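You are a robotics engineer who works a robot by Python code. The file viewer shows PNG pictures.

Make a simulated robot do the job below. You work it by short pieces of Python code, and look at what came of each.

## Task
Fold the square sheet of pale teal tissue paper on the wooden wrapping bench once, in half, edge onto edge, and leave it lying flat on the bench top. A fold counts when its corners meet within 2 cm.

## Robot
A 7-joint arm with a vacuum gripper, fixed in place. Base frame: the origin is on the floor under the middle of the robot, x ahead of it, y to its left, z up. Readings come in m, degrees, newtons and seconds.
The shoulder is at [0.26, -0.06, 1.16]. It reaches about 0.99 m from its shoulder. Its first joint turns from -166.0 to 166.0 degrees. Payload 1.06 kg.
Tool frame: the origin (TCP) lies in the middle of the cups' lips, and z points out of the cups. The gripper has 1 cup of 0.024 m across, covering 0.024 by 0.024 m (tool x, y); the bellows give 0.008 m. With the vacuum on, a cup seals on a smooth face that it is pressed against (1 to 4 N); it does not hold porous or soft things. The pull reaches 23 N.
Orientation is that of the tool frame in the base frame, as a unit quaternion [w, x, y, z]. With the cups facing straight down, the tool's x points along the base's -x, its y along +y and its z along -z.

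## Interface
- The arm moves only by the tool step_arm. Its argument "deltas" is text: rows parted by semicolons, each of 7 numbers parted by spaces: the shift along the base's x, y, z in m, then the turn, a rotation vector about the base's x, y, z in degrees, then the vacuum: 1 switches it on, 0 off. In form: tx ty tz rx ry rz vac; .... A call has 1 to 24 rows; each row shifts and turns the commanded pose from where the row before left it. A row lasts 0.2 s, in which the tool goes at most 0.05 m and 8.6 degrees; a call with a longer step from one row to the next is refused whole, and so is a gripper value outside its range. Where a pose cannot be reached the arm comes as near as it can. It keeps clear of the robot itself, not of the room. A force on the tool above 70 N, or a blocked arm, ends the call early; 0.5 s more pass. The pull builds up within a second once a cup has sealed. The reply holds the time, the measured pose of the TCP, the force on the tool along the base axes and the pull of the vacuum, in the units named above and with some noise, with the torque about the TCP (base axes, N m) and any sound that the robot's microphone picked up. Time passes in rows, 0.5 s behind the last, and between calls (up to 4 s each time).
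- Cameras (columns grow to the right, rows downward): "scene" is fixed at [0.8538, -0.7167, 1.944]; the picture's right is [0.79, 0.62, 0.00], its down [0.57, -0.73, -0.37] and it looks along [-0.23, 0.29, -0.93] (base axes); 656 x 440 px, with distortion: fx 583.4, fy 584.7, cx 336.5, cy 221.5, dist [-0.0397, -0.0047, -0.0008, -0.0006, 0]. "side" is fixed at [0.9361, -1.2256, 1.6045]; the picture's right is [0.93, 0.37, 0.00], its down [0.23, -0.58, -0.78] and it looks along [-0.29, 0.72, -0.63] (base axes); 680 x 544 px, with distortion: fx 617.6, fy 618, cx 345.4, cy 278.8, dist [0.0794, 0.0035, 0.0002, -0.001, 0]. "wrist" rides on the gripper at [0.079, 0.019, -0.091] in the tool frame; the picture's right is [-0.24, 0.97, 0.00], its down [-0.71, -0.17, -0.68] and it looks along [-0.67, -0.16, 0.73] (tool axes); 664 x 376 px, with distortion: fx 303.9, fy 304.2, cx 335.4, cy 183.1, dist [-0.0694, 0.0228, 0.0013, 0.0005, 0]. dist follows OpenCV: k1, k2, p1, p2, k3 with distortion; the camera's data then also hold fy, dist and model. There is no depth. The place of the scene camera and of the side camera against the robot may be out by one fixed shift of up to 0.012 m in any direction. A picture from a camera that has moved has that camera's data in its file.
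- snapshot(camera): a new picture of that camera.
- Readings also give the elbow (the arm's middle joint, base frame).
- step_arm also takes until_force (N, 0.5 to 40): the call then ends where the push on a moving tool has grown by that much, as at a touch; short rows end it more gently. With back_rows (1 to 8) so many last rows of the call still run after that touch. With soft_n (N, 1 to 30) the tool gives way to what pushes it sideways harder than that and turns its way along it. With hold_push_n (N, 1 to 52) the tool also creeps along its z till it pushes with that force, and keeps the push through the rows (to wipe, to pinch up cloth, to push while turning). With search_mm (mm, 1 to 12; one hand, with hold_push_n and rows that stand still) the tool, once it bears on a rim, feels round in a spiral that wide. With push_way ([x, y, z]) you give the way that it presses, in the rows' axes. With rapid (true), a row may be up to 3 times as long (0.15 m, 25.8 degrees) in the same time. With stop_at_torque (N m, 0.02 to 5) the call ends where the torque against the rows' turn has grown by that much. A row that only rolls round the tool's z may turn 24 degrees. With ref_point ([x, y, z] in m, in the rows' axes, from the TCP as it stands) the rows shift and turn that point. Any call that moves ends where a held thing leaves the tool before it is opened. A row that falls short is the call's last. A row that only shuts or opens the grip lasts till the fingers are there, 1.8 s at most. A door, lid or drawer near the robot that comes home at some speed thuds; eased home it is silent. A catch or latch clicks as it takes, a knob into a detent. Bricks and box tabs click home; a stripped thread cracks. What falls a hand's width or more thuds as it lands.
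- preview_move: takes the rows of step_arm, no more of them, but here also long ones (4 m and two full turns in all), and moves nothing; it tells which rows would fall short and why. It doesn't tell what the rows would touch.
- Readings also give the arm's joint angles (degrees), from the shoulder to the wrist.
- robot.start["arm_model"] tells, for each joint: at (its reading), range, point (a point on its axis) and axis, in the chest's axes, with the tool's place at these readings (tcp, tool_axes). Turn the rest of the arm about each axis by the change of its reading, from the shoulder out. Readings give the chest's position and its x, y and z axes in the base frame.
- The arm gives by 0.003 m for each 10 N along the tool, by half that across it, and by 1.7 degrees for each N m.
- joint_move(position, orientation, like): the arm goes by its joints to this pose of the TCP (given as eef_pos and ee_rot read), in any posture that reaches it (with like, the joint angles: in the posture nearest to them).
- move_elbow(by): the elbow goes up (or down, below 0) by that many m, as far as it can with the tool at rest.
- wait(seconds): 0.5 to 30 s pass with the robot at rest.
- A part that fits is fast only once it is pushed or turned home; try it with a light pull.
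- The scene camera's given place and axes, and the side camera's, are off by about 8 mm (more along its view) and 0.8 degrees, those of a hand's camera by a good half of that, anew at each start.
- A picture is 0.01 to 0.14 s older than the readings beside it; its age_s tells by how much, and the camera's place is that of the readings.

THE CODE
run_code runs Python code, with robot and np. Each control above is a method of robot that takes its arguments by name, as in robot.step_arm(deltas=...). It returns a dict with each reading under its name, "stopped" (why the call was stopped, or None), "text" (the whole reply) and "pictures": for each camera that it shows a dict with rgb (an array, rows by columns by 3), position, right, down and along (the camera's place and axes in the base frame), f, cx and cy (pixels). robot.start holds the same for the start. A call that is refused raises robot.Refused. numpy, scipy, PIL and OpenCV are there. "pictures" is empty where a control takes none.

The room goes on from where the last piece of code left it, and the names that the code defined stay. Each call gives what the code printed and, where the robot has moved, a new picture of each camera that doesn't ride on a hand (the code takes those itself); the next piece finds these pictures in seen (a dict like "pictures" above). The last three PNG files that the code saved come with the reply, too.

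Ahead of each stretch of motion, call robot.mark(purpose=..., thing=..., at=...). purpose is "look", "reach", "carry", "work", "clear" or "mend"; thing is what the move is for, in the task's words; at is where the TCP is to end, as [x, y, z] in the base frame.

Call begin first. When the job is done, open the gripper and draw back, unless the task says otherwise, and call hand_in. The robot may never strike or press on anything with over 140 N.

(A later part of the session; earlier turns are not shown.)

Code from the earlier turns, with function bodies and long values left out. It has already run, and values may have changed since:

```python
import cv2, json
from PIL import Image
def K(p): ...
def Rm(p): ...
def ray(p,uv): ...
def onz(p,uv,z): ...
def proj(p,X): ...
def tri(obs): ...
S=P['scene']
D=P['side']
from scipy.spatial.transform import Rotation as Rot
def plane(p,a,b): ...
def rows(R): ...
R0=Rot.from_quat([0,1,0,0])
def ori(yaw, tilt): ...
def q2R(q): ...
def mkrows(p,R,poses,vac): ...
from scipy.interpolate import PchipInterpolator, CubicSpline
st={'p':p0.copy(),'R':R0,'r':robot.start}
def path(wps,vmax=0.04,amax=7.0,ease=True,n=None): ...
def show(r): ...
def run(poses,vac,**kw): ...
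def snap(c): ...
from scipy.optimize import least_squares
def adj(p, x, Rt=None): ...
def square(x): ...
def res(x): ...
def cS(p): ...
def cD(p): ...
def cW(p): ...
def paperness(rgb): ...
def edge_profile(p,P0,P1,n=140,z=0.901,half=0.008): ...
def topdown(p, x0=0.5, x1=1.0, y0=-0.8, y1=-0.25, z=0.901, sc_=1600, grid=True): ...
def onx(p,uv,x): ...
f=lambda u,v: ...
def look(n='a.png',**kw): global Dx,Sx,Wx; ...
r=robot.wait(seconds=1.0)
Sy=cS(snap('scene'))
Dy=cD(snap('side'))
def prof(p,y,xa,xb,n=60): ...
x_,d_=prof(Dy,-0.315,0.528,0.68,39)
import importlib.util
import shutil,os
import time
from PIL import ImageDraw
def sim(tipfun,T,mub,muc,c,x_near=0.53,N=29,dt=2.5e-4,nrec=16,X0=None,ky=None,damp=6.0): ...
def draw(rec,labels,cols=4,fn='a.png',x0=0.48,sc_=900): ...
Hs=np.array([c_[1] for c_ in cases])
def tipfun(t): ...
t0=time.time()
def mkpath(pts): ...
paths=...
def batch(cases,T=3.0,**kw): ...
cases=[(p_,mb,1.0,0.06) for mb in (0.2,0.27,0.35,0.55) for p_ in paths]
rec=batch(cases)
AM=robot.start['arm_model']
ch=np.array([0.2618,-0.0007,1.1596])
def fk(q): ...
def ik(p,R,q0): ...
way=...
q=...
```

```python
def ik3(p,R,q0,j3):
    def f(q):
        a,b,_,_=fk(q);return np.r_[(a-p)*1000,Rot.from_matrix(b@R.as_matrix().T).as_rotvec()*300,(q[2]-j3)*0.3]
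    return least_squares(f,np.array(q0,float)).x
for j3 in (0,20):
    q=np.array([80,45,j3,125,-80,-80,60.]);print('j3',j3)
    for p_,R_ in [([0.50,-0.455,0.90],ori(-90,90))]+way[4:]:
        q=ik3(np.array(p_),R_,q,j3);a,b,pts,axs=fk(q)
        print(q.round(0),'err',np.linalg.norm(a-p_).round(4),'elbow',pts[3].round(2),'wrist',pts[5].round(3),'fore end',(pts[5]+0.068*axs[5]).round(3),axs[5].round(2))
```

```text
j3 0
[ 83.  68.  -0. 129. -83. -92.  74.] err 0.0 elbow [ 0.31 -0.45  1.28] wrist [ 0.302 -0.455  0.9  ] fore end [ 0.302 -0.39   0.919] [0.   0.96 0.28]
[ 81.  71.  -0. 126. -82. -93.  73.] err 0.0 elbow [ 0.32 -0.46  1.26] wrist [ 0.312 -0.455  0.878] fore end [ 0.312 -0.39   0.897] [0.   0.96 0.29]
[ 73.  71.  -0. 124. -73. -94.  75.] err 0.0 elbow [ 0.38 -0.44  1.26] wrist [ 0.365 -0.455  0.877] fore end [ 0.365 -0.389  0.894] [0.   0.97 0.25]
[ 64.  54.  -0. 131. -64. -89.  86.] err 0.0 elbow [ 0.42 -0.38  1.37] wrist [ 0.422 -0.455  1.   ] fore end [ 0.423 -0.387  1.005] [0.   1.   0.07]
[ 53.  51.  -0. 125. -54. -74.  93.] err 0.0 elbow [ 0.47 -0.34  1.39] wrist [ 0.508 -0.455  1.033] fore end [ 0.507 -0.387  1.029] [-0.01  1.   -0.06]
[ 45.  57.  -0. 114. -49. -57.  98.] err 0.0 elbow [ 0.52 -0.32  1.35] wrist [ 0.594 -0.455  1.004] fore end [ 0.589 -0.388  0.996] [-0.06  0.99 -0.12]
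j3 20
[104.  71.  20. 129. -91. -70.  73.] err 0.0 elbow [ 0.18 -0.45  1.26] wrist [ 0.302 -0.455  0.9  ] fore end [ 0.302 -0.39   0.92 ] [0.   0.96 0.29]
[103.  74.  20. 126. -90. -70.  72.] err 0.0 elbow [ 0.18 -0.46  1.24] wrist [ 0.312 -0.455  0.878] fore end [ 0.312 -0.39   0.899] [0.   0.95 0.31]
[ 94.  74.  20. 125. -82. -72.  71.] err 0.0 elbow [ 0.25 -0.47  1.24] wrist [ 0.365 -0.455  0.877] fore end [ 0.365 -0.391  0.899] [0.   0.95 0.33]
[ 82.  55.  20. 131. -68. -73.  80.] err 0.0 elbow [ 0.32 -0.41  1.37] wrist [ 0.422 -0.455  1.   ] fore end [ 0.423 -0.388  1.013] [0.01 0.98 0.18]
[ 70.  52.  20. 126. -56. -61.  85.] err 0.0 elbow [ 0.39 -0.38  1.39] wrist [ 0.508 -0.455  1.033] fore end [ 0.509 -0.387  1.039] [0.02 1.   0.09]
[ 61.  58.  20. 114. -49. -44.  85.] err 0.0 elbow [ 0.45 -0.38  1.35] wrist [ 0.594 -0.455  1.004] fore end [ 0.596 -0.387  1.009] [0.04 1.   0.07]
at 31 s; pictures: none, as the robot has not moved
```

```python
q0=np.array(r['joint angles'])
pa=np.array([0.59,-0.40,0.945]);pb=np.array([0.495,-0.455,0.895])
qa=ik3(pa,R0,q0,5);qb=ik3(pb,ori(-90,90),np.array([80,45,10,125,-80,-80,60.]),10)
print(qa.round(0),qb.round(0))
for t in np.linspace(0,1,11):
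    a,b,pts,axs=fk(qa+(qb-qa)*t)
    print(round(t,1),a.round(3),'z',b[:,2].round(2),'cam',(a+b@[0.079,0.019,-0.091]).round(3),'wrist',pts[5].round(3))
```

```text
[ 42.  37.   5. 120.  -8.  23. -31.] [ 94.  69.  10. 128. -88. -81.  73.]
0.0 [ 0.59  -0.4    0.945] z [-0. -0. -1.] cam [ 0.511 -0.381  1.036] wrist [ 0.59  -0.4    1.143]
0.1 [ 0.58  -0.442  0.921] z [ 0.09 -0.08 -0.99] cam [ 0.497 -0.406  1.002] wrist [ 0.563 -0.427  1.117]
0.2 [ 0.571 -0.474  0.899] z [ 0.19 -0.13 -0.97] cam [ 0.484 -0.425  0.969] wrist [ 0.534 -0.449  1.091]
0.3 [ 0.564 -0.497  0.879] z [ 0.31 -0.15 -0.94] cam [ 0.474 -0.438  0.937] wrist [ 0.503 -0.467  1.065]
0.4 [ 0.557 -0.51   0.863] z [ 0.43 -0.15 -0.89] cam [ 0.466 -0.443  0.91 ] wrist [ 0.471 -0.48   1.039]
0.5 [ 0.551 -0.513  0.851] z [ 0.56 -0.13 -0.82] cam [ 0.46  -0.441  0.888] wrist [ 0.439 -0.487  1.013]
0.6 [ 0.545 -0.509  0.845] z [ 0.69 -0.1  -0.71] cam [ 0.455 -0.432  0.875] wrist [ 0.407 -0.49   0.987]
0.7 [ 0.537 -0.5    0.847] z [ 0.81 -0.06 -0.58] cam [ 0.449 -0.419  0.871] wrist [ 0.377 -0.488  0.962]
0.8 [ 0.528 -0.486  0.856] z [ 0.91 -0.03 -0.42] cam [ 0.44  -0.404  0.878] wrist [ 0.348 -0.481  0.938]
0.9 [ 0.514 -0.47   0.872] z [ 0.98 -0.   -0.22] cam [ 0.426 -0.389  0.893] wrist [ 0.321 -0.47   0.915]
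1.0 [ 0.495 -0.455  0.895] z [ 1.  0. -0.] cam [ 0.404 -0.376  0.914] wrist [ 0.297 -0.455  0.895]
at 31 s; pictures: none, as the robot has not moved
```

```python
Rb=ori(-90,90)
qb=ik3(np.array([0.50,-0.455,0.877]),Rb,qb,8)
ts=np.linspace(0,1,21)
ctrl_t=[0,0.06,0.2,0.4,0.6,0.8,1.0]
ctrl_p=[[0.606,-0.392,0.899],[0.604,-0.394,0.915],[0.575,-0.42,0.935],[0.53,-0.45,0.935],[0.503,-0.462,0.91],[0.497,-0.46,0.884],[0.51,-0.455,0.876]]
fp=PchipInterpolator(ctrl_t,ctrl_p)
swing=[]
for t in ts[1:]:
    s_=np.clip((t-0.04)/0.96,0,1)
    Rt=Rot.from_matrix(fk(qa+(qb-qa)*s_)[1]) if 0<s_<1 else (R0 if s_==0 else Rb)
    swing.append((fp(t),Rt))
rr=np.array(mkrows(st['p'],st['R'],swing,0));print(np.linalg.norm(rr[:,3:6],axis=1).round(1))
q=q0.copy()
for i,(p_,R_) in enumerate(swing):
    q=ik(p_,R_,q)
    if i%2: 
        a,b,pts,axs=fk(q);print(q.round(0),p_.round(3),'box',(a+b@[-0.055,0,-0.05]).round(3),'elbow',pts[3].round(2))
print(robot.preview_move(deltas=rows(rr))['text'])
```

```text
[1.1 5.3 5.2 5.2 5.2 5.4 5.6 5.8 6.1 6.5 6.8 7.2 7.5 7.9 8.2 8.5 8.8 9.1
 9.3 9.6]
[ 39.  40.   2. 122.  -8.  15. -24.] [ 0.599 -0.399  0.923] box [ 0.651 -0.401  0.976] elbow [ 0.49 -0.24  1.45]
[ 43.  37.   2. 125.  -5.   6. -24.] [ 0.575 -0.42   0.935] box [ 0.62  -0.425  0.994] elbow [ 0.47 -0.25  1.47]
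[ 55.  36.   9. 129.  -4.  -2. -24.] [ 0.551 -0.437  0.935] box [ 0.587 -0.447  1.   ] elbow [ 0.43 -0.28  1.47]
[ 72.  38.  22. 131.  -7.  -8. -22.] [ 0.53  -0.45   0.935] box [ 0.554 -0.465  1.004] elbow [ 0.36 -0.32  1.47]
[ 90.  43.  36. 133. -13. -13. -19.] [ 0.514 -0.458  0.926] box [ 0.523 -0.481  0.996] elbow [ 0.28 -0.37  1.44]
[106.  53.  47. 133. -19. -14. -16.] [ 0.503 -0.462  0.91 ] box [ 0.497 -0.493  0.977] elbow [ 0.19 -0.4   1.39]
[119.  67.  55. 132. -25. -10. -13.] [ 0.499 -0.461  0.895] box [ 0.477 -0.501  0.954] elbow [ 0.1  -0.41  1.3 ]
[131.  83.  63. 129. -28.  -1. -11.] [ 0.497 -0.46   0.884] box [ 0.461 -0.508  0.928] elbow [ 0.02 -0.4   1.19]
[139.  99.  68. 125. -26.  10. -10.] [ 0.501 -0.458  0.878] box [ 0.455 -0.511  0.902] elbow [-0.02 -0.35  1.08]
[144. 114.  72. 120. -22.  20.  -9.] [ 0.51  -0.455  0.876] box [ 0.46  -0.51   0.876] elbow [-0.02 -0.31  0.98]
every row is in reach
at 31 s; pictures: scene, side
```

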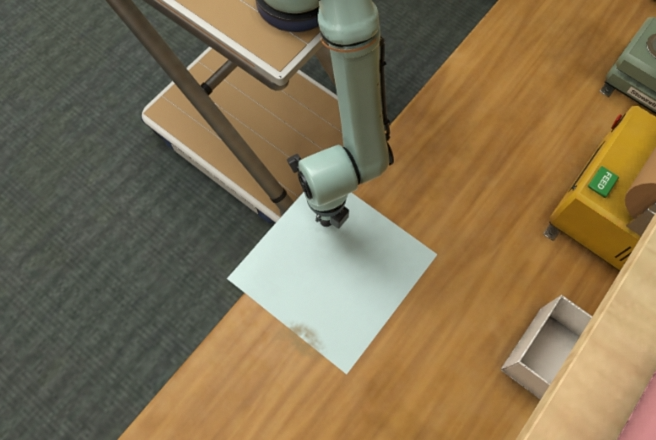

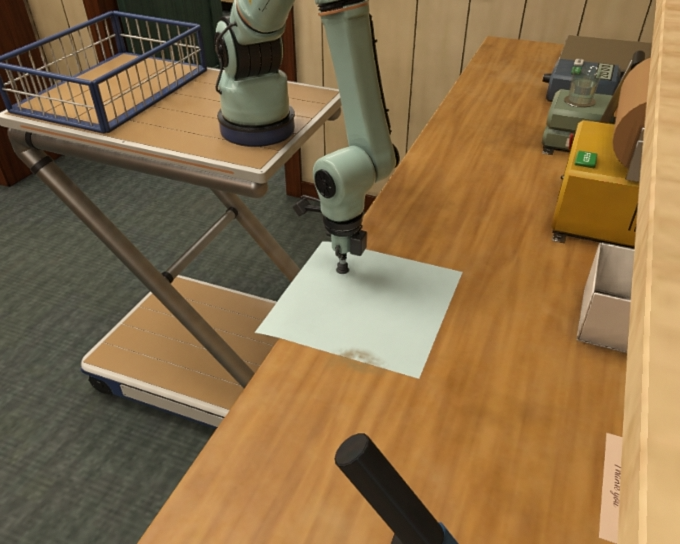

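```python
toolpts=np.array([[0.012*np.cos(a),0.012*np.sin(a),0] for a in np.arange(0,6.28,0.8)]+[[-0.057,s*0.02,-0.05] for s in (-1,1)]+[[0.1,0.02,-0.075],[0,-0.04,-0.06]])
def clear(pa,pb):
    qa=ik3(np.array(pa),R0,q0,2);qb_=ik3(np.array(pb),Rb,qb,8);m=9;zs=[]
    for t in np.linspace(0,1,41):
        a,b,pts,axs=fk(qa+(qb_-qa)*t);X=a+toolpts@b.T;zs.append(a[2])
        m=min(m,np.hypot(np.maximum(0.53-X[:,0],0),np.maximum(X[:,2]-0.9,0)).min())
    return round(m,3),round(min(zs),3),qa.round(0),qb_.round(1)
for pa,pb in (([0.53,-0.40,0.96],[0.49,-0.455,0.895]),([0.51,-0.40,0.95],[0.49,-0.455,0.895]),([0.50,-0.41,0.95],[0.49,-0.455,0.89]),([0.53,-0.40,0.99],[0.49,-0.455,0.90]),([0.50,-0.42,0.94],[0.485,-0.455,0.88])):
    print(pa,pb,clear(pa,pb))
```

```text
[0.53, -0.4, 0.96] [0.49, -0.455, 0.895] (np.float64(0.002), np.float64(0.854), array([ 44.,  33.,   2., 126.,  -3.,  21., -40.]), array([ 93.2,  68.7,   8. , 128.4, -88. , -82.8,  73. ]))
[0.51, -0.4, 0.95] [0.49, -0.455, 0.895] (np.float64(0.008), np.float64(0.853), array([ 46.,  33.,   2., 128.,  -3.,  18., -41.]), array([ 93.2,  68.7,   8. , 128.4, -88. , -82.8,  73. ]))
[0.5, -0.41, 0.95] [0.49, -0.455, 0.89] (np.float64(0.014), np.float64(0.85), array([ 48.,  34.,   2., 128.,  -3.,  19., -43.]), array([ 93.2,  69.5,   8. , 127.9, -88.1, -82.7,  72.8]))
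[0.53, -0.4, 0.99] [0.49, -0.455, 0.9] (np.float64(0.004), np.float64(0.865), array([ 44.,  29.,   2., 126.,  -2.,  25., -41.]), array([ 93.1,  68. ,   8. , 128.9, -87.9, -82.8,  73.2]))
[0.5, -0.42, 0.94] [0.485, -0.455, 0.88] (np.float64(0.019), np.float64(0.838), array([ 49.,  35.,   2., 127.,  -4.,  18., -44.]), array([ 94.2,  70.9,   8. , 127. , -89.1, -82.3,  72.4]))
at 31 s; pictures: none, as the robot has not moved
```

```python
pb=np.array([0.485,-0.455,0.878]);qb=ik3(pb,Rb,qb,8)
print(clear([0.49,-0.42,0.935],pb))
robot.mark(purpose='reach',thing='tissue paper, underside of its overhanging edge',at=[0.563,-0.455,0.878])
r=run(path([([0.604,-0.393,0.915],R0),([0.56,-0.403,0.935],R0),([0.49,-0.42,0.935],R0)],vmax=0.03),0)
x,y,z,w_=Rb.as_quat()
r=robot.joint_move(position=pb.tolist(),orientation=[w_,x,y,z],like=qb.tolist());show(r)
st['p']=pb.copy();st['R']=Rb
look(x0=0.45,x1=0.9,y0=-0.7,y1=-0.2)
Image.fromarray(Dx['rgb'][120:420,130:500]).resize((1110,900),Image.BICUBIC).save('b.png')
```

```text
(np.float64(0.022), np.float64(0.836), array([ 50.,  36.,   2., 128.,  -4.,  17., -45.]), array([ 94.2,  71.2,   8. , 126.7, -89.2, -82.3,  72.3]))
time: 33.0 | eef_pos: [0.4895, -0.4191, 0.9336] | ee_rot: [0.0, 0.0, 1.0, 0.0] | contact_force: [0.0, 0.8, -0.2] | torque: [-0.04, 0.04, 0.01] | pull: 0.1 | joint angles: [53.1, 35.2, 5.5, 129.3, -11.3, 16.0, -37.7] | elbow: [0.4278, -0.2729, 1.4765] | joints allow a turn about the tool's z of: [280.0, -190.0] | chest position: [0.2615, -0.0011, 1.1596] | chest axes: [[1.0, 0.0001, -0.001], [-0.0001, 1.0, 0.001], [0.001, -0.001, 1.0]]
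time: 35.7 | eef_pos: [0.4839, -0.4552, 0.8783] | ee_rot: [0.5, 0.501, 0.498, 0.501] | contact_force: [-0.2, 0.9, 0.2] | torque: [0.0, -0.03, 0.0] | pull: 0.0 | joint angles: [94.1, 71.0, 7.9, 127.2, -89.0, -82.6, 72.1] | elbow: [0.2363, -0.4619, 1.2586] | chest position: [0.2612, -0.0016, 1.16] | chest axes: [[1.0, -0.0001, -0.0007], [0.0001, 1.0, 0.0013], [0.0007, -0.0013, 1.0]]
at 36 s; pictures: scene, side, a.png, c.png, b.png
```

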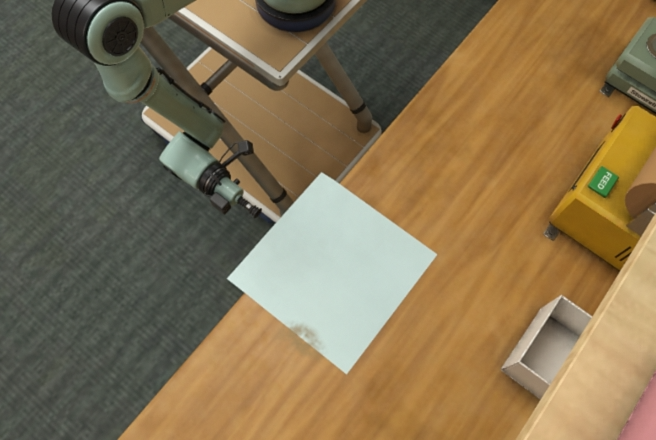

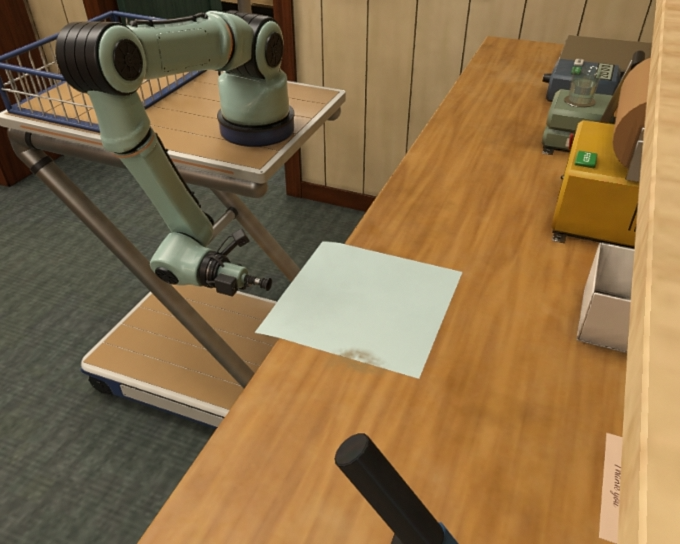

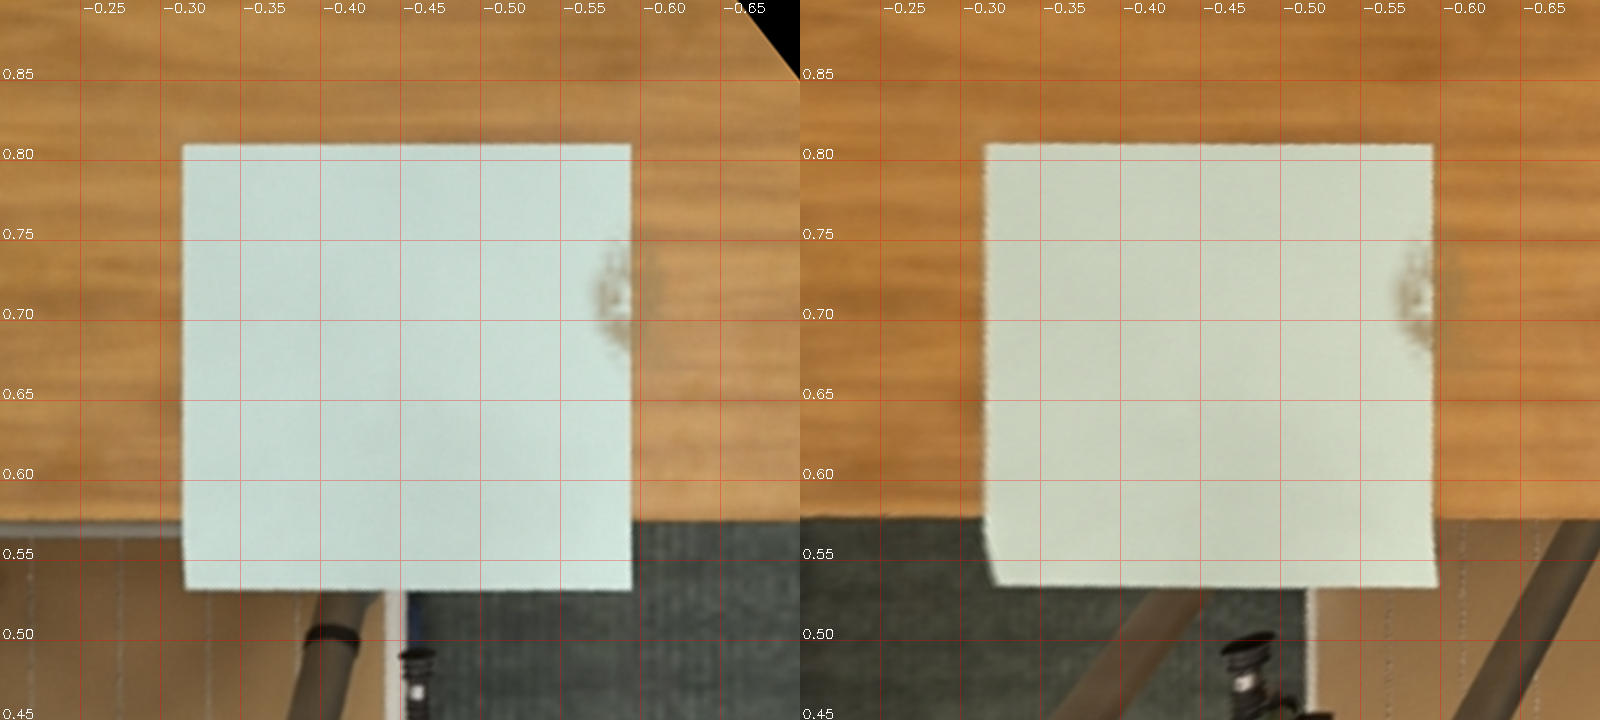

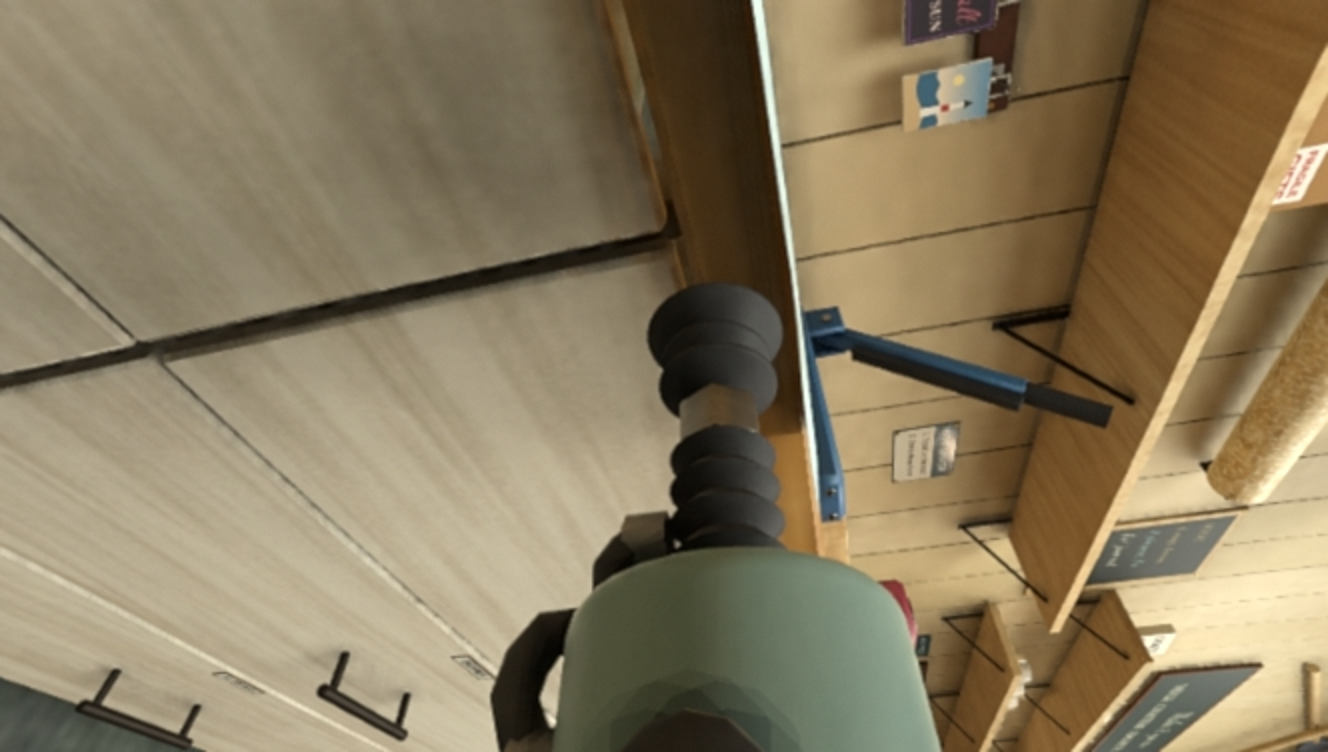

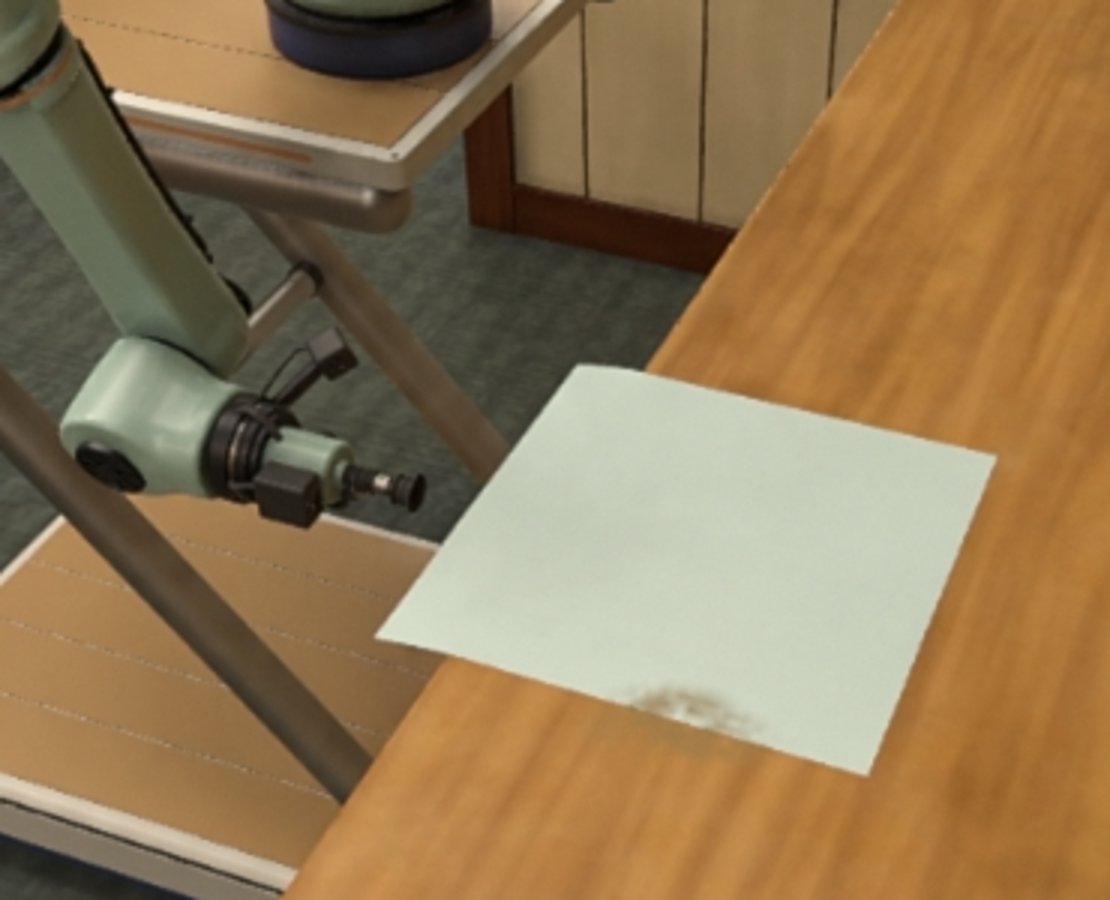

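```python
Y=-0.4545
def P_(x,z,pitch,y=None): return ([x,Y if y is None else y,0.9+z],ori(-90,90-pitch))
robot.mark(purpose='work',thing='tissue paper, near half turned over onto the far half',at=[0.775,Y,0.912])
r=run(path([P_(0.545,-0.022,0),P_(0.561,-0.014,0),P_(0.566,0.01,0),P_(0.585,0.058,0),P_(0.62,0.091,3)],vmax=0.014),0)
def ony(p,uv,y):
    d=ray(p,uv);o=np.array(p['position']);return o+d*((y-o[1])/d[:,1])[:,None]
def sideview(p,y,x0=0.5,x1=0.95,z0=0.86,z1=1.08,sc_=2400):
    X,Z=np.meshgrid(np.arange(x0,x1,1/sc_),np.arange(z1,z0,-1/sc_))
    c=(np.c_[X.ravel(),np.full(X.size,y),Z.ravel()]-p['position'])@Rm(p).T
    u=c[:,0]/c[:,2];v=c[:,1]/c[:,2];k1,k2,p1,p2,_=p['dist'];r2=u*u+v*v;g=1+k1*r2+k2*r2*r2
    U=(u*g+2*p1*u*v+p2*(r2+2*u*u))*p['f']+p['cx'];V=(v*g+p1*(r2+2*v*v)+2*p2*u*v)*p['fy']+p['cy']
    im=cv2.remap(p['rgb'],U.reshape(X.shape).astype(np.float32),V.reshape(X.shape).astype(np.float32),cv2.INTER_CUBIC);ov=im.copy()
    for x in np.arange(x0,x1,0.05):
        c_=int(round((x-x0)*sc_));cv2.line(ov,(c_,0),(c_,im.shape[0]),(255,0,0),1)
        for a in (im,ov): cv2.putText(a,f'{x:.2f}',(c_+2,12),0,0.45,(255,255,255),1)
    for z in np.arange(0.9,z1,0.05):
        r_=int(round((z1-z)*sc_));cv2.line(ov,(0,r_),(im.shape[1],r_),(255,0,0),1)
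        for a in (im,ov): cv2.putText(a,f'{z:.2f}',(2,r_-2),0,0.45,(255,255,255),1)
    return cv2.addWeighted(im,0.7,ov,0.3,0)
def look2(y=-0.595):
    global Sx,Dx,Wx
    Sx=cS(snap('scene'));Dx=cD(snap('side'));Wx=cW(snap('wrist'))
    a=np.array(Image.fromarray(Dx['rgb'][170:400,230:510]).resize((980,805),Image.BICUBIC))
    b=np.array(Image.fromarray(Sx['rgb'][170:400,220:480]).resize((910,805),Image.BICUBIC))
    Image.fromarray(np.hstack([a,b])).save('a.png')
    Image.fromarray(sideview(Dx,y)).save('b.png')
    Image.fromarray(np.rot90(Wx['rgb'])).resize((564,996),Image.BICUBIC).save('c.png')
look2()
```

```text
time: 39.4 | eef_pos: [0.62, -0.4544, 0.9916] | ee_rot: [0.487, 0.513, 0.514, 0.485] | contact_force: [0.3, 0.9, 0.4] | torque: [-0.02, -0.01, -0.04] | pull: 0.1 | joint angles: [83.1, 54.9, 21.1, 132.0, -67.9, -72.7, 79.0] | elbow: [0.3156, -0.4147, 1.3683] | joints allow a turn about the tool's z of: [100.0, -270.0] | chest position: [0.2614, -0.0015, 1.1599] | chest axes: [[1.0, 0.0, -0.0009], [0.0, 1.0, 0.0012], [0.0009, -0.0012, 1.0]]
at 40 s; pictures: scene, side, a.png, b.png, c.png
```

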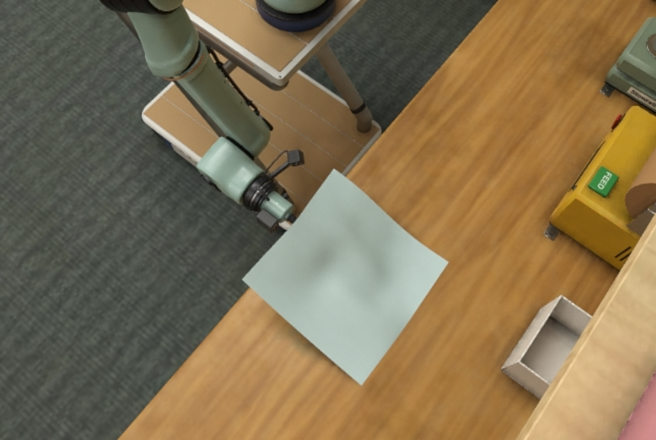

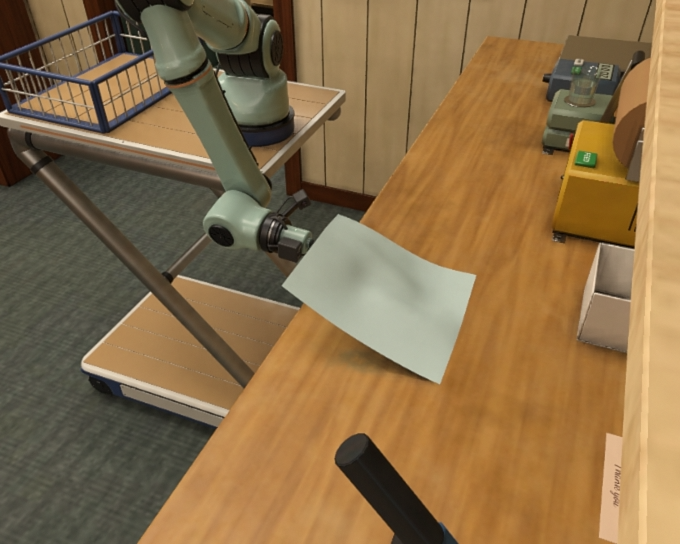

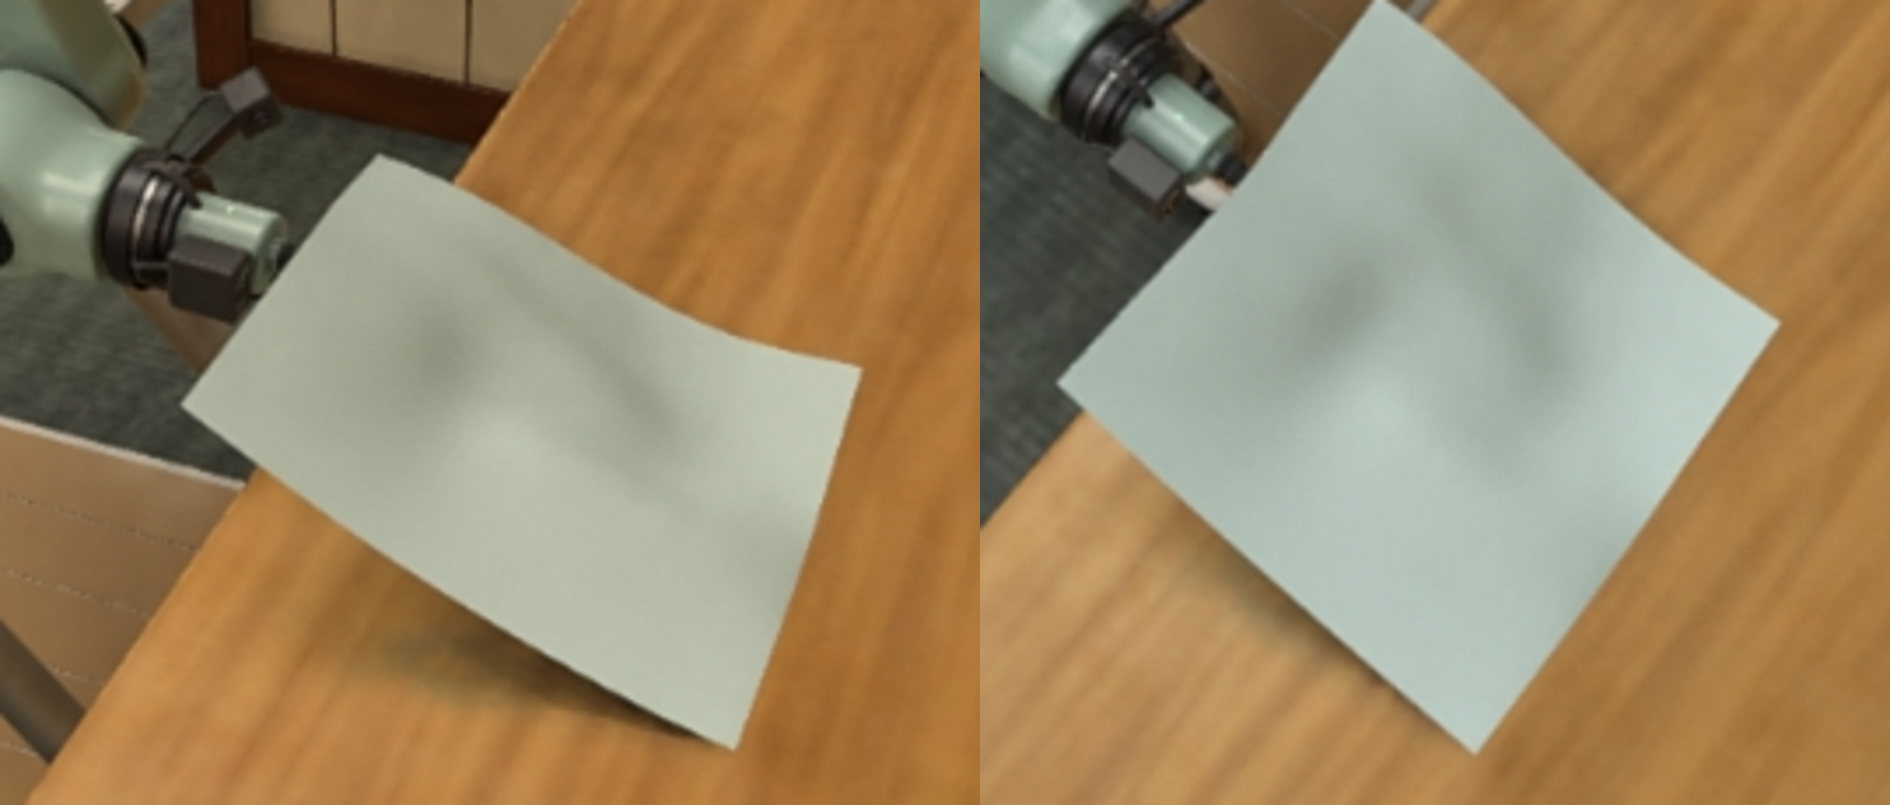

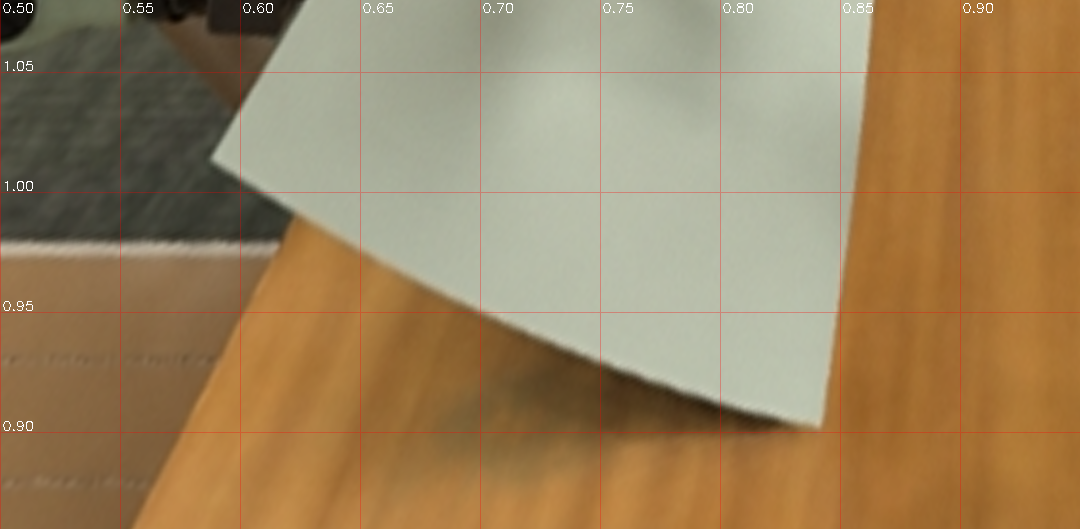

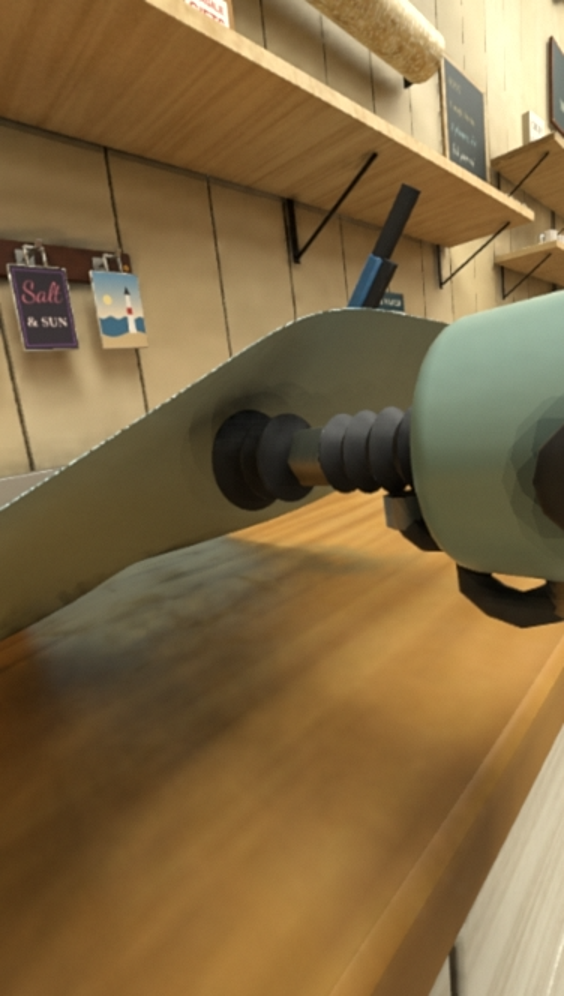

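```python
def mask_of(p,seed=None):
    f=cv2.GaussianBlur(p['rgb'].astype(np.float32),(0,0),0.6)
    m=((f[:,:,1]>f[:,:,0]*0.97)&(f[:,:,2]>0.78*f[:,:,0])&(f[:,:,1]>115)).astype(np.uint8)
    return m
fs=lambda u,v:(220+(u-980)/3.5-.5,170+v/3.5-.5)
fd=lambda u,v:(230+u/3.5-.5,170+v/3.5-.5)
cor={'A':((335-.5,169-.5),fd(378,154)),'B':(fs(1780,323),fd(862,368)),'C':(fs(1477,755),fd(737,750)),'D':(fs(1056,382),fd(181,405))}
obs={}
for k,(a,b) in cor.items():
    X,e=tri([(Sx,a),(Dx,b)]);obs[k]=X;print(k,X.round(4),e)
def curve3(cs,cd):
    cs=np.array(cs);cd=np.array(cd)
    t=np.linspace(0,len(cs)-1,200);csi=np.c_[np.interp(t,range(len(cs)),cs[:,0]),np.interp(t,range(len(cs)),cs[:,1])]
    rs=ray(Sx,csi);out=[]
    for uv in cd:
        d=ray(Dx,uv)[0];n=np.cross(d,Sx['position']-Dx['position']);i=np.abs(rs@n).argmin()
        out.append(tri([(Sx,csi[i]),(Dx,uv)])[0])
    return np.array(out).round(3)
print('left',curve3([cor['A'][0],fs(1450,55),fs(1520,120),fs(1600,195),fs(1680,260),fs(1780,323)],[fd(455,185),fd(550,238),fd(650,298),fd(740,338),fd(800,355)]))
print('right',curve3([fs(1056,382),fs(1160,478),fs(1270,572),fs(1380,668),fs(1477,755)],[fd(300,495),fd(440,588),fd(590,675)]))
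print('near edge by wrist',[ (onx(Wx,[(663.5-v/1.5,u/1.5)],x)).round(3) for (u,v,x) in ((0,510,0.6),(150,410,0.6),(300,318,0.6),(350,308,0.6),(440,321,0.6))])
```

```text
A [ 0.5687 -0.3229  0.9726] [array([-0.6, -0.3]), array([0.7, 0.1])]
B [ 0.8353 -0.313   0.8993] [array([0.1, 0. ]), array([-0.1, -0. ])]
C [ 0.8426 -0.5926  0.9   ] [array([-0.1, -0.1]), array([0.1, 0. ])]
D [ 0.5862 -0.5926  1.0117] [array([0.1, 0. ]), array([-0.1, -0. ])]
left [[ 0.612 -0.324  0.964]
 [ 0.666 -0.323  0.944]
 [ 0.722 -0.322  0.919]
 [ 0.771 -0.319  0.905]
 [ 0.804 -0.316  0.9  ]]
right [[ 0.641 -0.593  0.978]
 [ 0.705 -0.591  0.944]
 [ 0.775 -0.591  0.917]]
near edge by wrist [array([[ 0.6  , -0.393,  0.996]]), array([[ 0.6  , -0.417,  1.007]]), array([[ 0.6  , -0.455,  1.022]]), array([[ 0.6  , -0.473,  1.024]]), array([[ 0.6  , -0.518,  1.023]])]
at 40 s; pictures: none, as the robot has not moved
```

```python
src='''
import numpy as np, scipy.sparse as sp
class Sheet:
    def __init__(s,N=15,diag=0,L=0.28):
        s.N=N;s.h=h=L/(N-1);s.diag=diag;idx=lambda i,j:i*N+j
        s.U=np.array([[i*h,j*h,0] for i in range(N) for j in range(N)],float)
        T=[];s.dg=np.zeros((N-1,N-1),int)
        for i in range(N-1):
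            for j in range(N-1):
                d=diag if diag<2 else (i+j)%2;s.dg[i,j]=d
                a,b,c,e=idx(i,j),idx(i+1,j),idx(i+1,j+1),idx(i,j+1)
                T+= [(a,b,c),(a,c,e)] if d==0 else [(a,b,e),(b,c,e)]
        s.T=T=np.array(T);ed={}
        for t in T:
            for k in range(3): ed.setdefault(tuple(sorted((t[k],t[(k+1)%3]))),[]).append(t[(k+2)%3])
        E=np.array(list(ed));n=len(E);s.E=E
        s.D=sp.csr_matrix((np.r_[np.ones(n),-np.ones(n)],(np.r_[np.arange(n),np.arange(n)],np.r_[E[:,1],E[:,0]])),shape=(n,N*N));s.Dt=s.D.T.tocsr()
        s.l0=np.linalg.norm(s.D@s.U,axis=1)
        K=np.zeros((N*N,N*N));cot=lambda a,b:a@b/np.linalg.norm(np.cross(a,b));s.H=[]
        for (a,b),o in ed.items():
            if len(o)<2: continue
            x0,x1,x2,x3=s.U[[a,b,o[0],o[1]]];e0=x1-x0
            c01,c02,c03,c04=cot(e0,x2-x0),cot(e0,x3-x0),cot(-e0,x2-x1),cot(-e0,x3-x1)
            k=np.array([c03+c04,c01+c02,-c01-c03,-c02-c04]);I=[a,b,o[0],o[1]]
            K[np.ix_(I,I)]+=np.outer(k,k)/(h*h);s.H.append(I)
        s.K=sp.csr_matrix(K)   # a cylinder along a grid line gives energy B k^2/2 per area
    def flat(s,x0,y0,B): return np.repeat((s.U+[x0,y0,0])[:,None,:],B,1)
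    def at(s,X,u,v,bi):
        N=s.N;i=np.clip(u.astype(int),0,N-2);j=np.clip(v.astype(int),0,N-2);a=u-i;b=v-j
        I=np.stack([i*N+j,(i+1)*N+j,(i+1)*N+j+1,i*N+j+1]);Wt=np.stack([(1-a)*(1-b),a*(1-b),a*b,(1-a)*b])
        Pn=X[I,bi];p=(Pn*Wt[...,None]).sum(0)
        du=(Pn[1]-Pn[0])*(1-b)[:,None]+(Pn[2]-Pn[3])*b[:,None];dv=(Pn[3]-Pn[0])*(1-a)[:,None]+(Pn[2]-Pn[1])*a[:,None]
        return p,du,dv,I,Wt
    def run(s,X,spheres,T,c,mub,muc,ke,rad,damp=3.0,dt=2.5e-4,nrec=8,V=None,wall=None):
        B=X.shape[1];nv=len(X);X=X.copy();V=np.zeros_like(X) if V is None else V.copy();g=9.81
        c,mub,muc,ke,damp=[np.broadcast_to(np.array(a,float),(B,)) for a in (c,mub,muc,ke,damp)]
        kb=(c**3*g/s.h**2)[None,:,None];kn=1e5;kc=1.5e6;fb=np.zeros((nv,B,2));M=len(rad);rad=np.tile(rad,B)
        bi=np.repeat(np.arange(B),M);ft=np.zeros((B*M,3));Cp=None;ns=int(T/dt);rec=[];muC=muc[bi]
        for it in range(ns+1):
            C=spheres(it/ns).reshape(-1,3);Vc=(C-Cp)/dt if Cp is not None else 0*C;Cp=C
            if it%200==0:
                k=((X[:,bi]-C)**2).sum(2).argmin(0);u=(k//s.N).astype(float);v=(k%s.N).astype(float);nit=4
            else: nit=1
            for _ in range(nit):
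                p,du,dv,I,Wt=s.at(X,u,v,bi);d=C-p
                gain=0.5/s.h**2
                u=np.clip(u+(d*du).sum(1)*gain,0,s.N-1);v=np.clip(v+(d*dv).sum(1)*gain,0,s.N-1)
            Xd=(X+V*dt*0.3).reshape(nv,-1)
            Ed=(s.D@Xd).reshape(-1,B,3);l=np.sqrt(np.einsum('ijk,ijk->ij',Ed,Ed))
            A=-(s.Dt@(Ed*(ke*(1-s.l0[:,None]/l))[...,None]).reshape(len(l),-1)).reshape(nv,B,3)-kb*(s.K@Xd).reshape(nv,B,3)
            A-=damp[None,:,None]*V;A[...,2]-=g
            z=X[...,2];n_=np.maximum(-kn*z-150*V[...,2],0)*((z<0)&(X[...,0]>0.575)&(z>-0.006))
            fb-=kn*dt*V[...,:2];tr=fb-100*V[...,:2];m=np.sqrt(np.einsum('ijk,ijk->ij',tr,tr))+1e-9;sc=np.minimum(1,mub*n_/m)[...,None]
            fb*=sc;A[...,:2]+=tr*sc;A[...,2]+=n_
            if wall is not None:
                A[...,0]-=kn*3*np.maximum(X[...,0]-wall,0)
            ad=np.linalg.norm(d,axis=1)+1e-9;nn=-d/ad[:,None];vr=(V[I,bi]*Wt[...,None]).sum(0)-Vc;vn=(vr*nn).sum(1)
            fn=np.maximum(kc*(rad-ad)-500*vn,0)*(rad>ad)
            ft-=kc*dt*vr;ft-=nn*(ft*nn).sum(1)[:,None];ft*=np.minimum(1,muC*fn/(np.linalg.norm(ft,axis=1)+1e-9))[:,None]
            np.add.at(A,(I,bi[None]),Wt[...,None]*(ft+fn[:,None]*nn)[None])
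            V+=A*dt;X+=V*dt
            if it%(ns//nrec)==0: rec.append((X.copy(),C.reshape(B,M,3).copy(),np.c_[u,v].reshape(B,M,2)*s.h,fn.reshape(B,M)/g/nv))
        return rec,V
'''
open('shell.py','w').write(src);exec(src)
def tool_spheres(x,y,z,pitch):
    a=np.radians(pitch);f=np.stack([np.cos(a),0*a,-np.sin(a)],-1);up=np.stack([np.sin(a),0*a,np.cos(a)],-1);p=np.stack([x,y,z],-1)
    return np.stack([p-0.006*f+0.006*up,p-0.006*f-0.006*up,p-0.068*f],-2)
RAD=np.array([0.007,0.007,0.022])
def timed(pathsl):
    # each: list of (t,x,y,z,pitch), t in 0..1
    A=np.array([PchipInterpolator(np.array(p)[:,0],np.array(p)[:,1:])(np.linspace(0,1,801)) for p in pathsl])
    Sg=tool_spheres(A[...,0],A[...,1],A[...,2],A[...,3])
    def f(t):
        i=min(int(t*800),799);a=t*800-i;return Sg[:,i]*(1-a)+Sg[:,i+1]*a
    return f
def draw3(sh,rec,labels,fn='a.png',frames=None,sc_=520):
    frames=frames or range(len(rec));B=len(labels);Wd,H=230,175
    im=Image.new('RGB',(Wd*len(frames),H*B),'white');dr=ImageDraw.Draw(im);N=sh.N
    for b in range(B):
        for k,fi in enumerate(frames):
            X=rec[fi][0][:,b];C=rec[fi][1][b]
            f=lambda P:(k*Wd+10+(P[0]-0.52+0.25*(P[1]+0.6))*sc_,b*H+H-12-(P[2]+0.45*(P[1]+0.6))*sc_)
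            dr.line([f([0.575,-0.62,0]),f([0.575,-0.28,0])],fill='brown');dr.line([f([0.575,-0.595,0]),f([0.9,-0.595,0])],fill='tan')
            G=X.reshape(N,N,3)
            if not np.isfinite(G).all(): continue
            for i in range(0,N,2):
                dr.line([f(p) for p in G[:,i]],fill='black' if i==0 else (90,160,160),width=2 if i==0 else 1);dr.line([f(p) for p in G[i]],fill='red' if i==0 else (90,160,160))
            for c_ in C[:2]: x,y=f(c_);dr.ellipse([x-3,y-3,x+3,y+3],fill='blue')
        dr.text((3,b*H+2),labels[b],fill='black')
    im.save(fn)
lift=[(0,0.561,Y,-0.016,0),(0.15,0.566,Y,0.01,0),(0.45,0.585,Y,0.058,0),(0.8,0.62,Y,0.091,3),(1,0.62,Y,0.091,3)]
sh=Sheet(15,0)
cs=[(c_,k_,m_) for c_,m_ in ((0.06,0.35),(0.075,0.35)) for k_ in (1e5,6e5,3e6)]
t0=time.time()
rec,V=sh.run(sh.flat(0.53,-0.5945,6),timed([lift]*6),2.2,[a[0] for a in cs],[a[2] for a in cs],1.0,[a[1] for a in cs],RAD,nrec=6)
print(time.time()-t0)
N=sh.N
for b in range(6): print(cs[b],(rec[-1][0][[N-1,N*N-1,N*(N-1),0],b]+[0,0,.9]).round(3).tolist())
draw3(sh,rec,[str(a) for a in cs])
```

```text
7.352119445800781
(0.06, 100000.0, 0.35) [[0.556, -0.329, 0.981], [0.812, -0.313, 0.9], [0.809, -0.595, 0.9], [0.564, -0.589, 0.989]]
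(0.06, 600000.0, 0.35) [[0.64, -0.329, 1.01], [0.814, -0.315, 0.9], [0.81, -0.595, 0.9], [0.573, -0.597, 0.969]]
(0.06, 3000000.0, 0.35) [[0.536, -0.312, 0.881], [0.813, -0.315, 0.9], [0.81, -0.595, 0.9], [0.53, -0.592, 0.895]]
(0.075, 100000.0, 0.35) [[0.579, -0.318, 1.006], [0.817, -0.313, 0.9], [0.809, -0.595, 0.9], [0.568, -0.59, 0.992]]
(0.075, 600000.0, 0.35) [[0.591, -0.316, 1.023], [0.818, -0.315, 0.9], [0.809, -0.595, 0.9], [0.576, -0.592, 1.004]]
(0.075, 3000000.0, 0.35) [[0.6, -0.316, 1.031], [0.818, -0.315, 0.9], [0.809, -0.595, 0.9], [0.581, -0.593, 1.009]]
at 40 s; pictures: a.png
```

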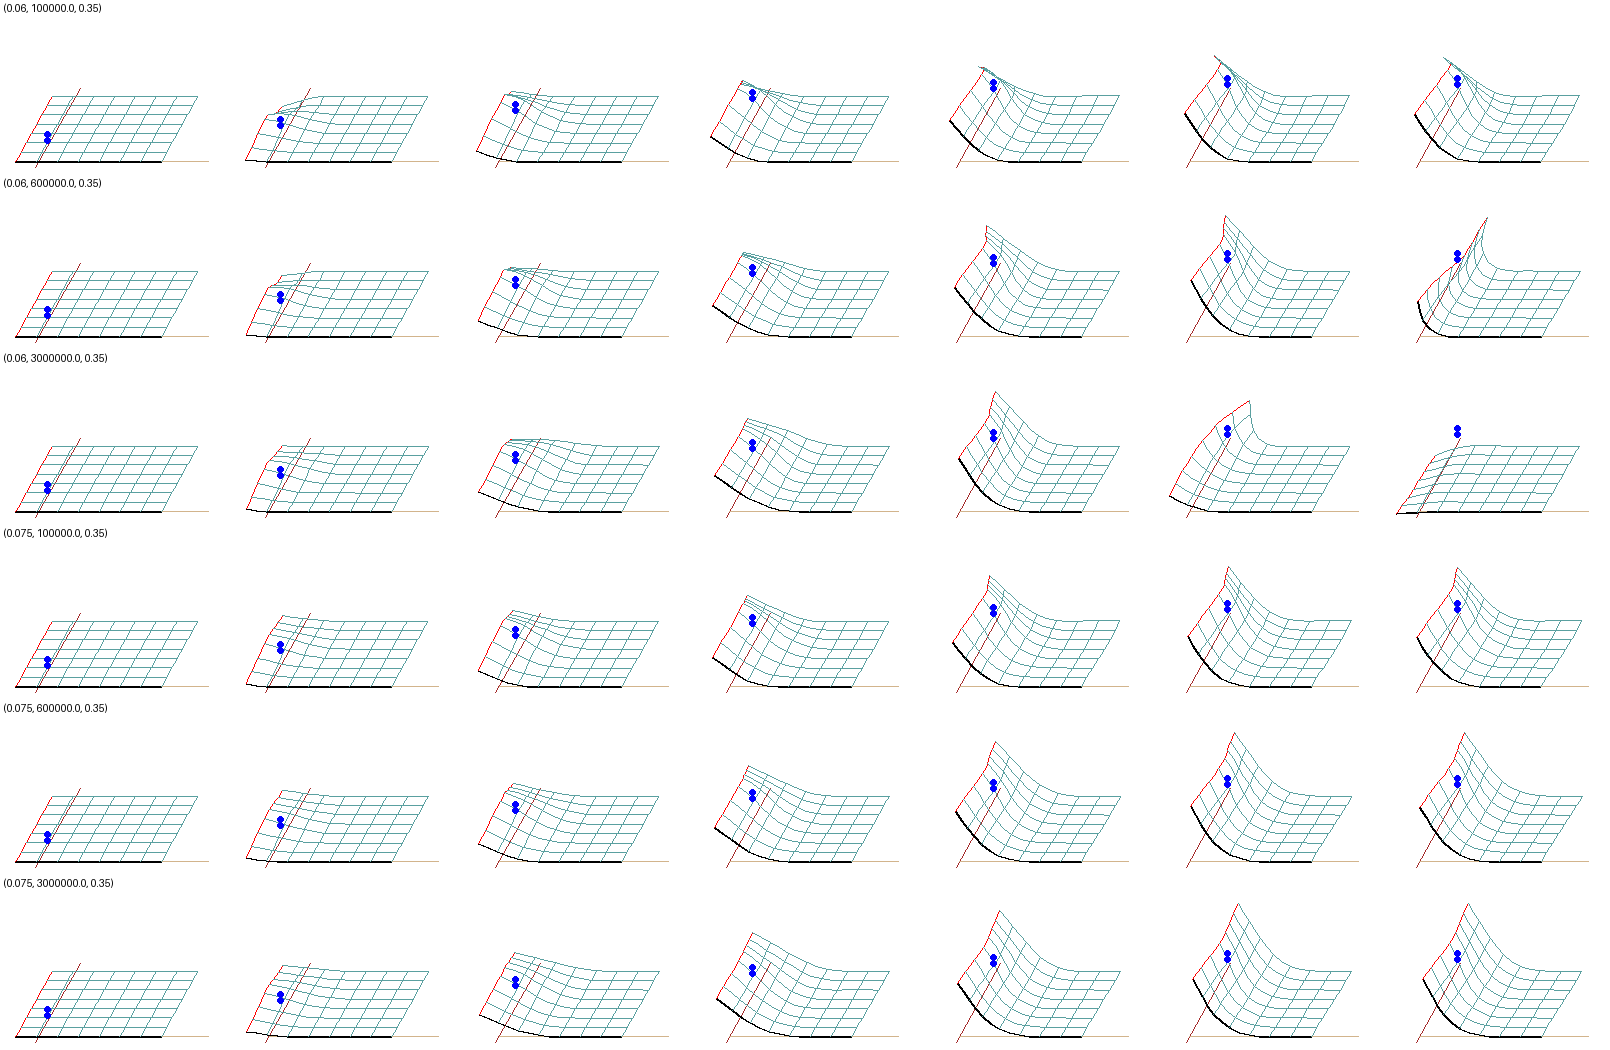

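```python
print({k:v.round(3).tolist() for k,v in obs.items()})
out={}
for N_,dg in ((9,0),(11,0),(11,1)):
    sh=Sheet(N_,dg)
    cs=[(c_,k_,0.35) for c_ in (0.06,0.075,0.09) for k_ in (3e6,2.5e7)]
    t0=time.time()
    rec,V=sh.run(sh.flat(0.53,-0.5945,6),timed([lift]*6),2.2,[a[0] for a in cs],[a[2] for a in cs],1.0,[a[1] for a in cs],RAD,nrec=6,dt=1e-4)
    print(N_,dg,time.time()-t0);N=sh.N
    for b in range(6): print(cs[b],(rec[-1][0][[N-1,N*N-1,N*(N-1),0],b]+[0,0,.9]).round(3).tolist())
    out[N_,dg]=(sh,rec)
draw3(*out[9,0],[str(a) for a in cs],fn='a.png');draw3(*out[11,0],[str(a) for a in cs],fn='b.png')
```

```text
{'A': [0.569, -0.323, 0.973], 'B': [0.835, -0.313, 0.899], 'C': [0.843, -0.593, 0.9], 'D': [0.586, -0.593, 1.012]}
9 0 14.333192348480225
(0.06, 3000000.0, 0.35) [[0.578, -0.318, 1.014], [0.813, -0.315, 0.9], [0.809, -0.595, 0.9], [0.576, -0.591, 1.011]]
(0.06, 25000000.0, 0.35) [[0.567, -0.323, 0.998], [0.815, -0.315, 0.9], [0.808, -0.595, 0.9], [0.581, -0.593, 1.013]]
(0.075, 3000000.0, 0.35) [[0.594, -0.316, 1.028], [0.816, -0.315, 0.9], [0.81, -0.595, 0.9], [0.582, -0.593, 1.014]]
(0.075, 25000000.0, 0.35) [[0.596, -0.316, 1.03], [0.819, -0.315, 0.9], [0.81, -0.595, 0.9], [0.579, -0.592, 1.009]]
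(0.09, 3000000.0, 0.35) [[0.6, -0.316, 1.033], [0.824, -0.315, 0.9], [0.815, -0.595, 0.9], [0.579, -0.593, 1.007]]
(0.09, 25000000.0, 0.35) [[0.608, -0.316, 1.039], [0.823, -0.315, 0.9], [0.814, -0.595, 0.9], [0.583, -0.593, 1.011]]
11 0 16.138996124267578
(0.06, 3000000.0, 0.35) [[0.535, -0.311, 0.885], [0.813, -0.315, 0.9], [0.809, -0.595, 0.9], [0.536, -0.591, 0.872]]
(0.06, 25000000.0, 0.35) [[0.536, -0.31, 0.886], [0.814, -0.315, 0.9], [0.808, -0.595, 0.903], [0.534, -0.59, 0.875]]
(0.075, 3000000.0, 0.35) [[0.6, -0.316, 1.03], [0.817, -0.315, 0.9], [0.81, -0.595, 0.9], [0.583, -0.593, 1.011]]
(0.075, 25000000.0, 0.35) [[0.622, -0.32, 1.037], [0.816, -0.315, 0.9], [0.809, -0.595, 0.9], [0.59, -0.596, 1.007]]
(0.09, 3000000.0, 0.35) [[0.6, -0.316, 1.032], [0.825, -0.316, 0.9], [0.816, -0.595, 0.9], [0.579, -0.593, 1.006]]
(0.09, 25000000.0, 0.35) [[0.608, -0.316, 1.038], [0.824, -0.316, 0.9], [0.815, -0.595, 0.9], [0.584, -0.593, 1.01]]
11 1 18.255879640579224
(0.06, 3000000.0, 0.35) [[0.543, -0.317, 0.864], [0.809, -0.314, 0.9], [0.812, -0.594, 0.9], [0.541, -0.597, 0.87]]
(0.06, 25000000.0, 0.35) [[0.535, -0.318, 0.875], [0.808, -0.314, 0.904], [0.813, -0.594, 0.9], [0.538, -0.598, 0.876]]
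(0.075, 3000000.0, 0.35) [[0.584, -0.314, 1.005], [0.81, -0.314, 0.9], [0.817, -0.594, 0.9], [0.61, -0.59, 1.033]]
(0.075, 25000000.0, 0.35) [[0.59, -0.313, 1.008], [0.81, -0.314, 0.9], [0.816, -0.594, 0.9], [0.619, -0.589, 1.037]]
(0.09, 3000000.0, 0.35) [[0.58, -0.316, 1.007], [0.815, -0.314, 0.9], [0.824, -0.594, 0.9], [0.6, -0.593, 1.032]]
(0.09, 25000000.0, 0.35) [[0.584, -0.316, 1.01], [0.815, -0.314, 0.9], [0.824, -0.593, 0.9], [0.608, -0.593, 1.038]]
at 40 s; pictures: a.png, b.png
```

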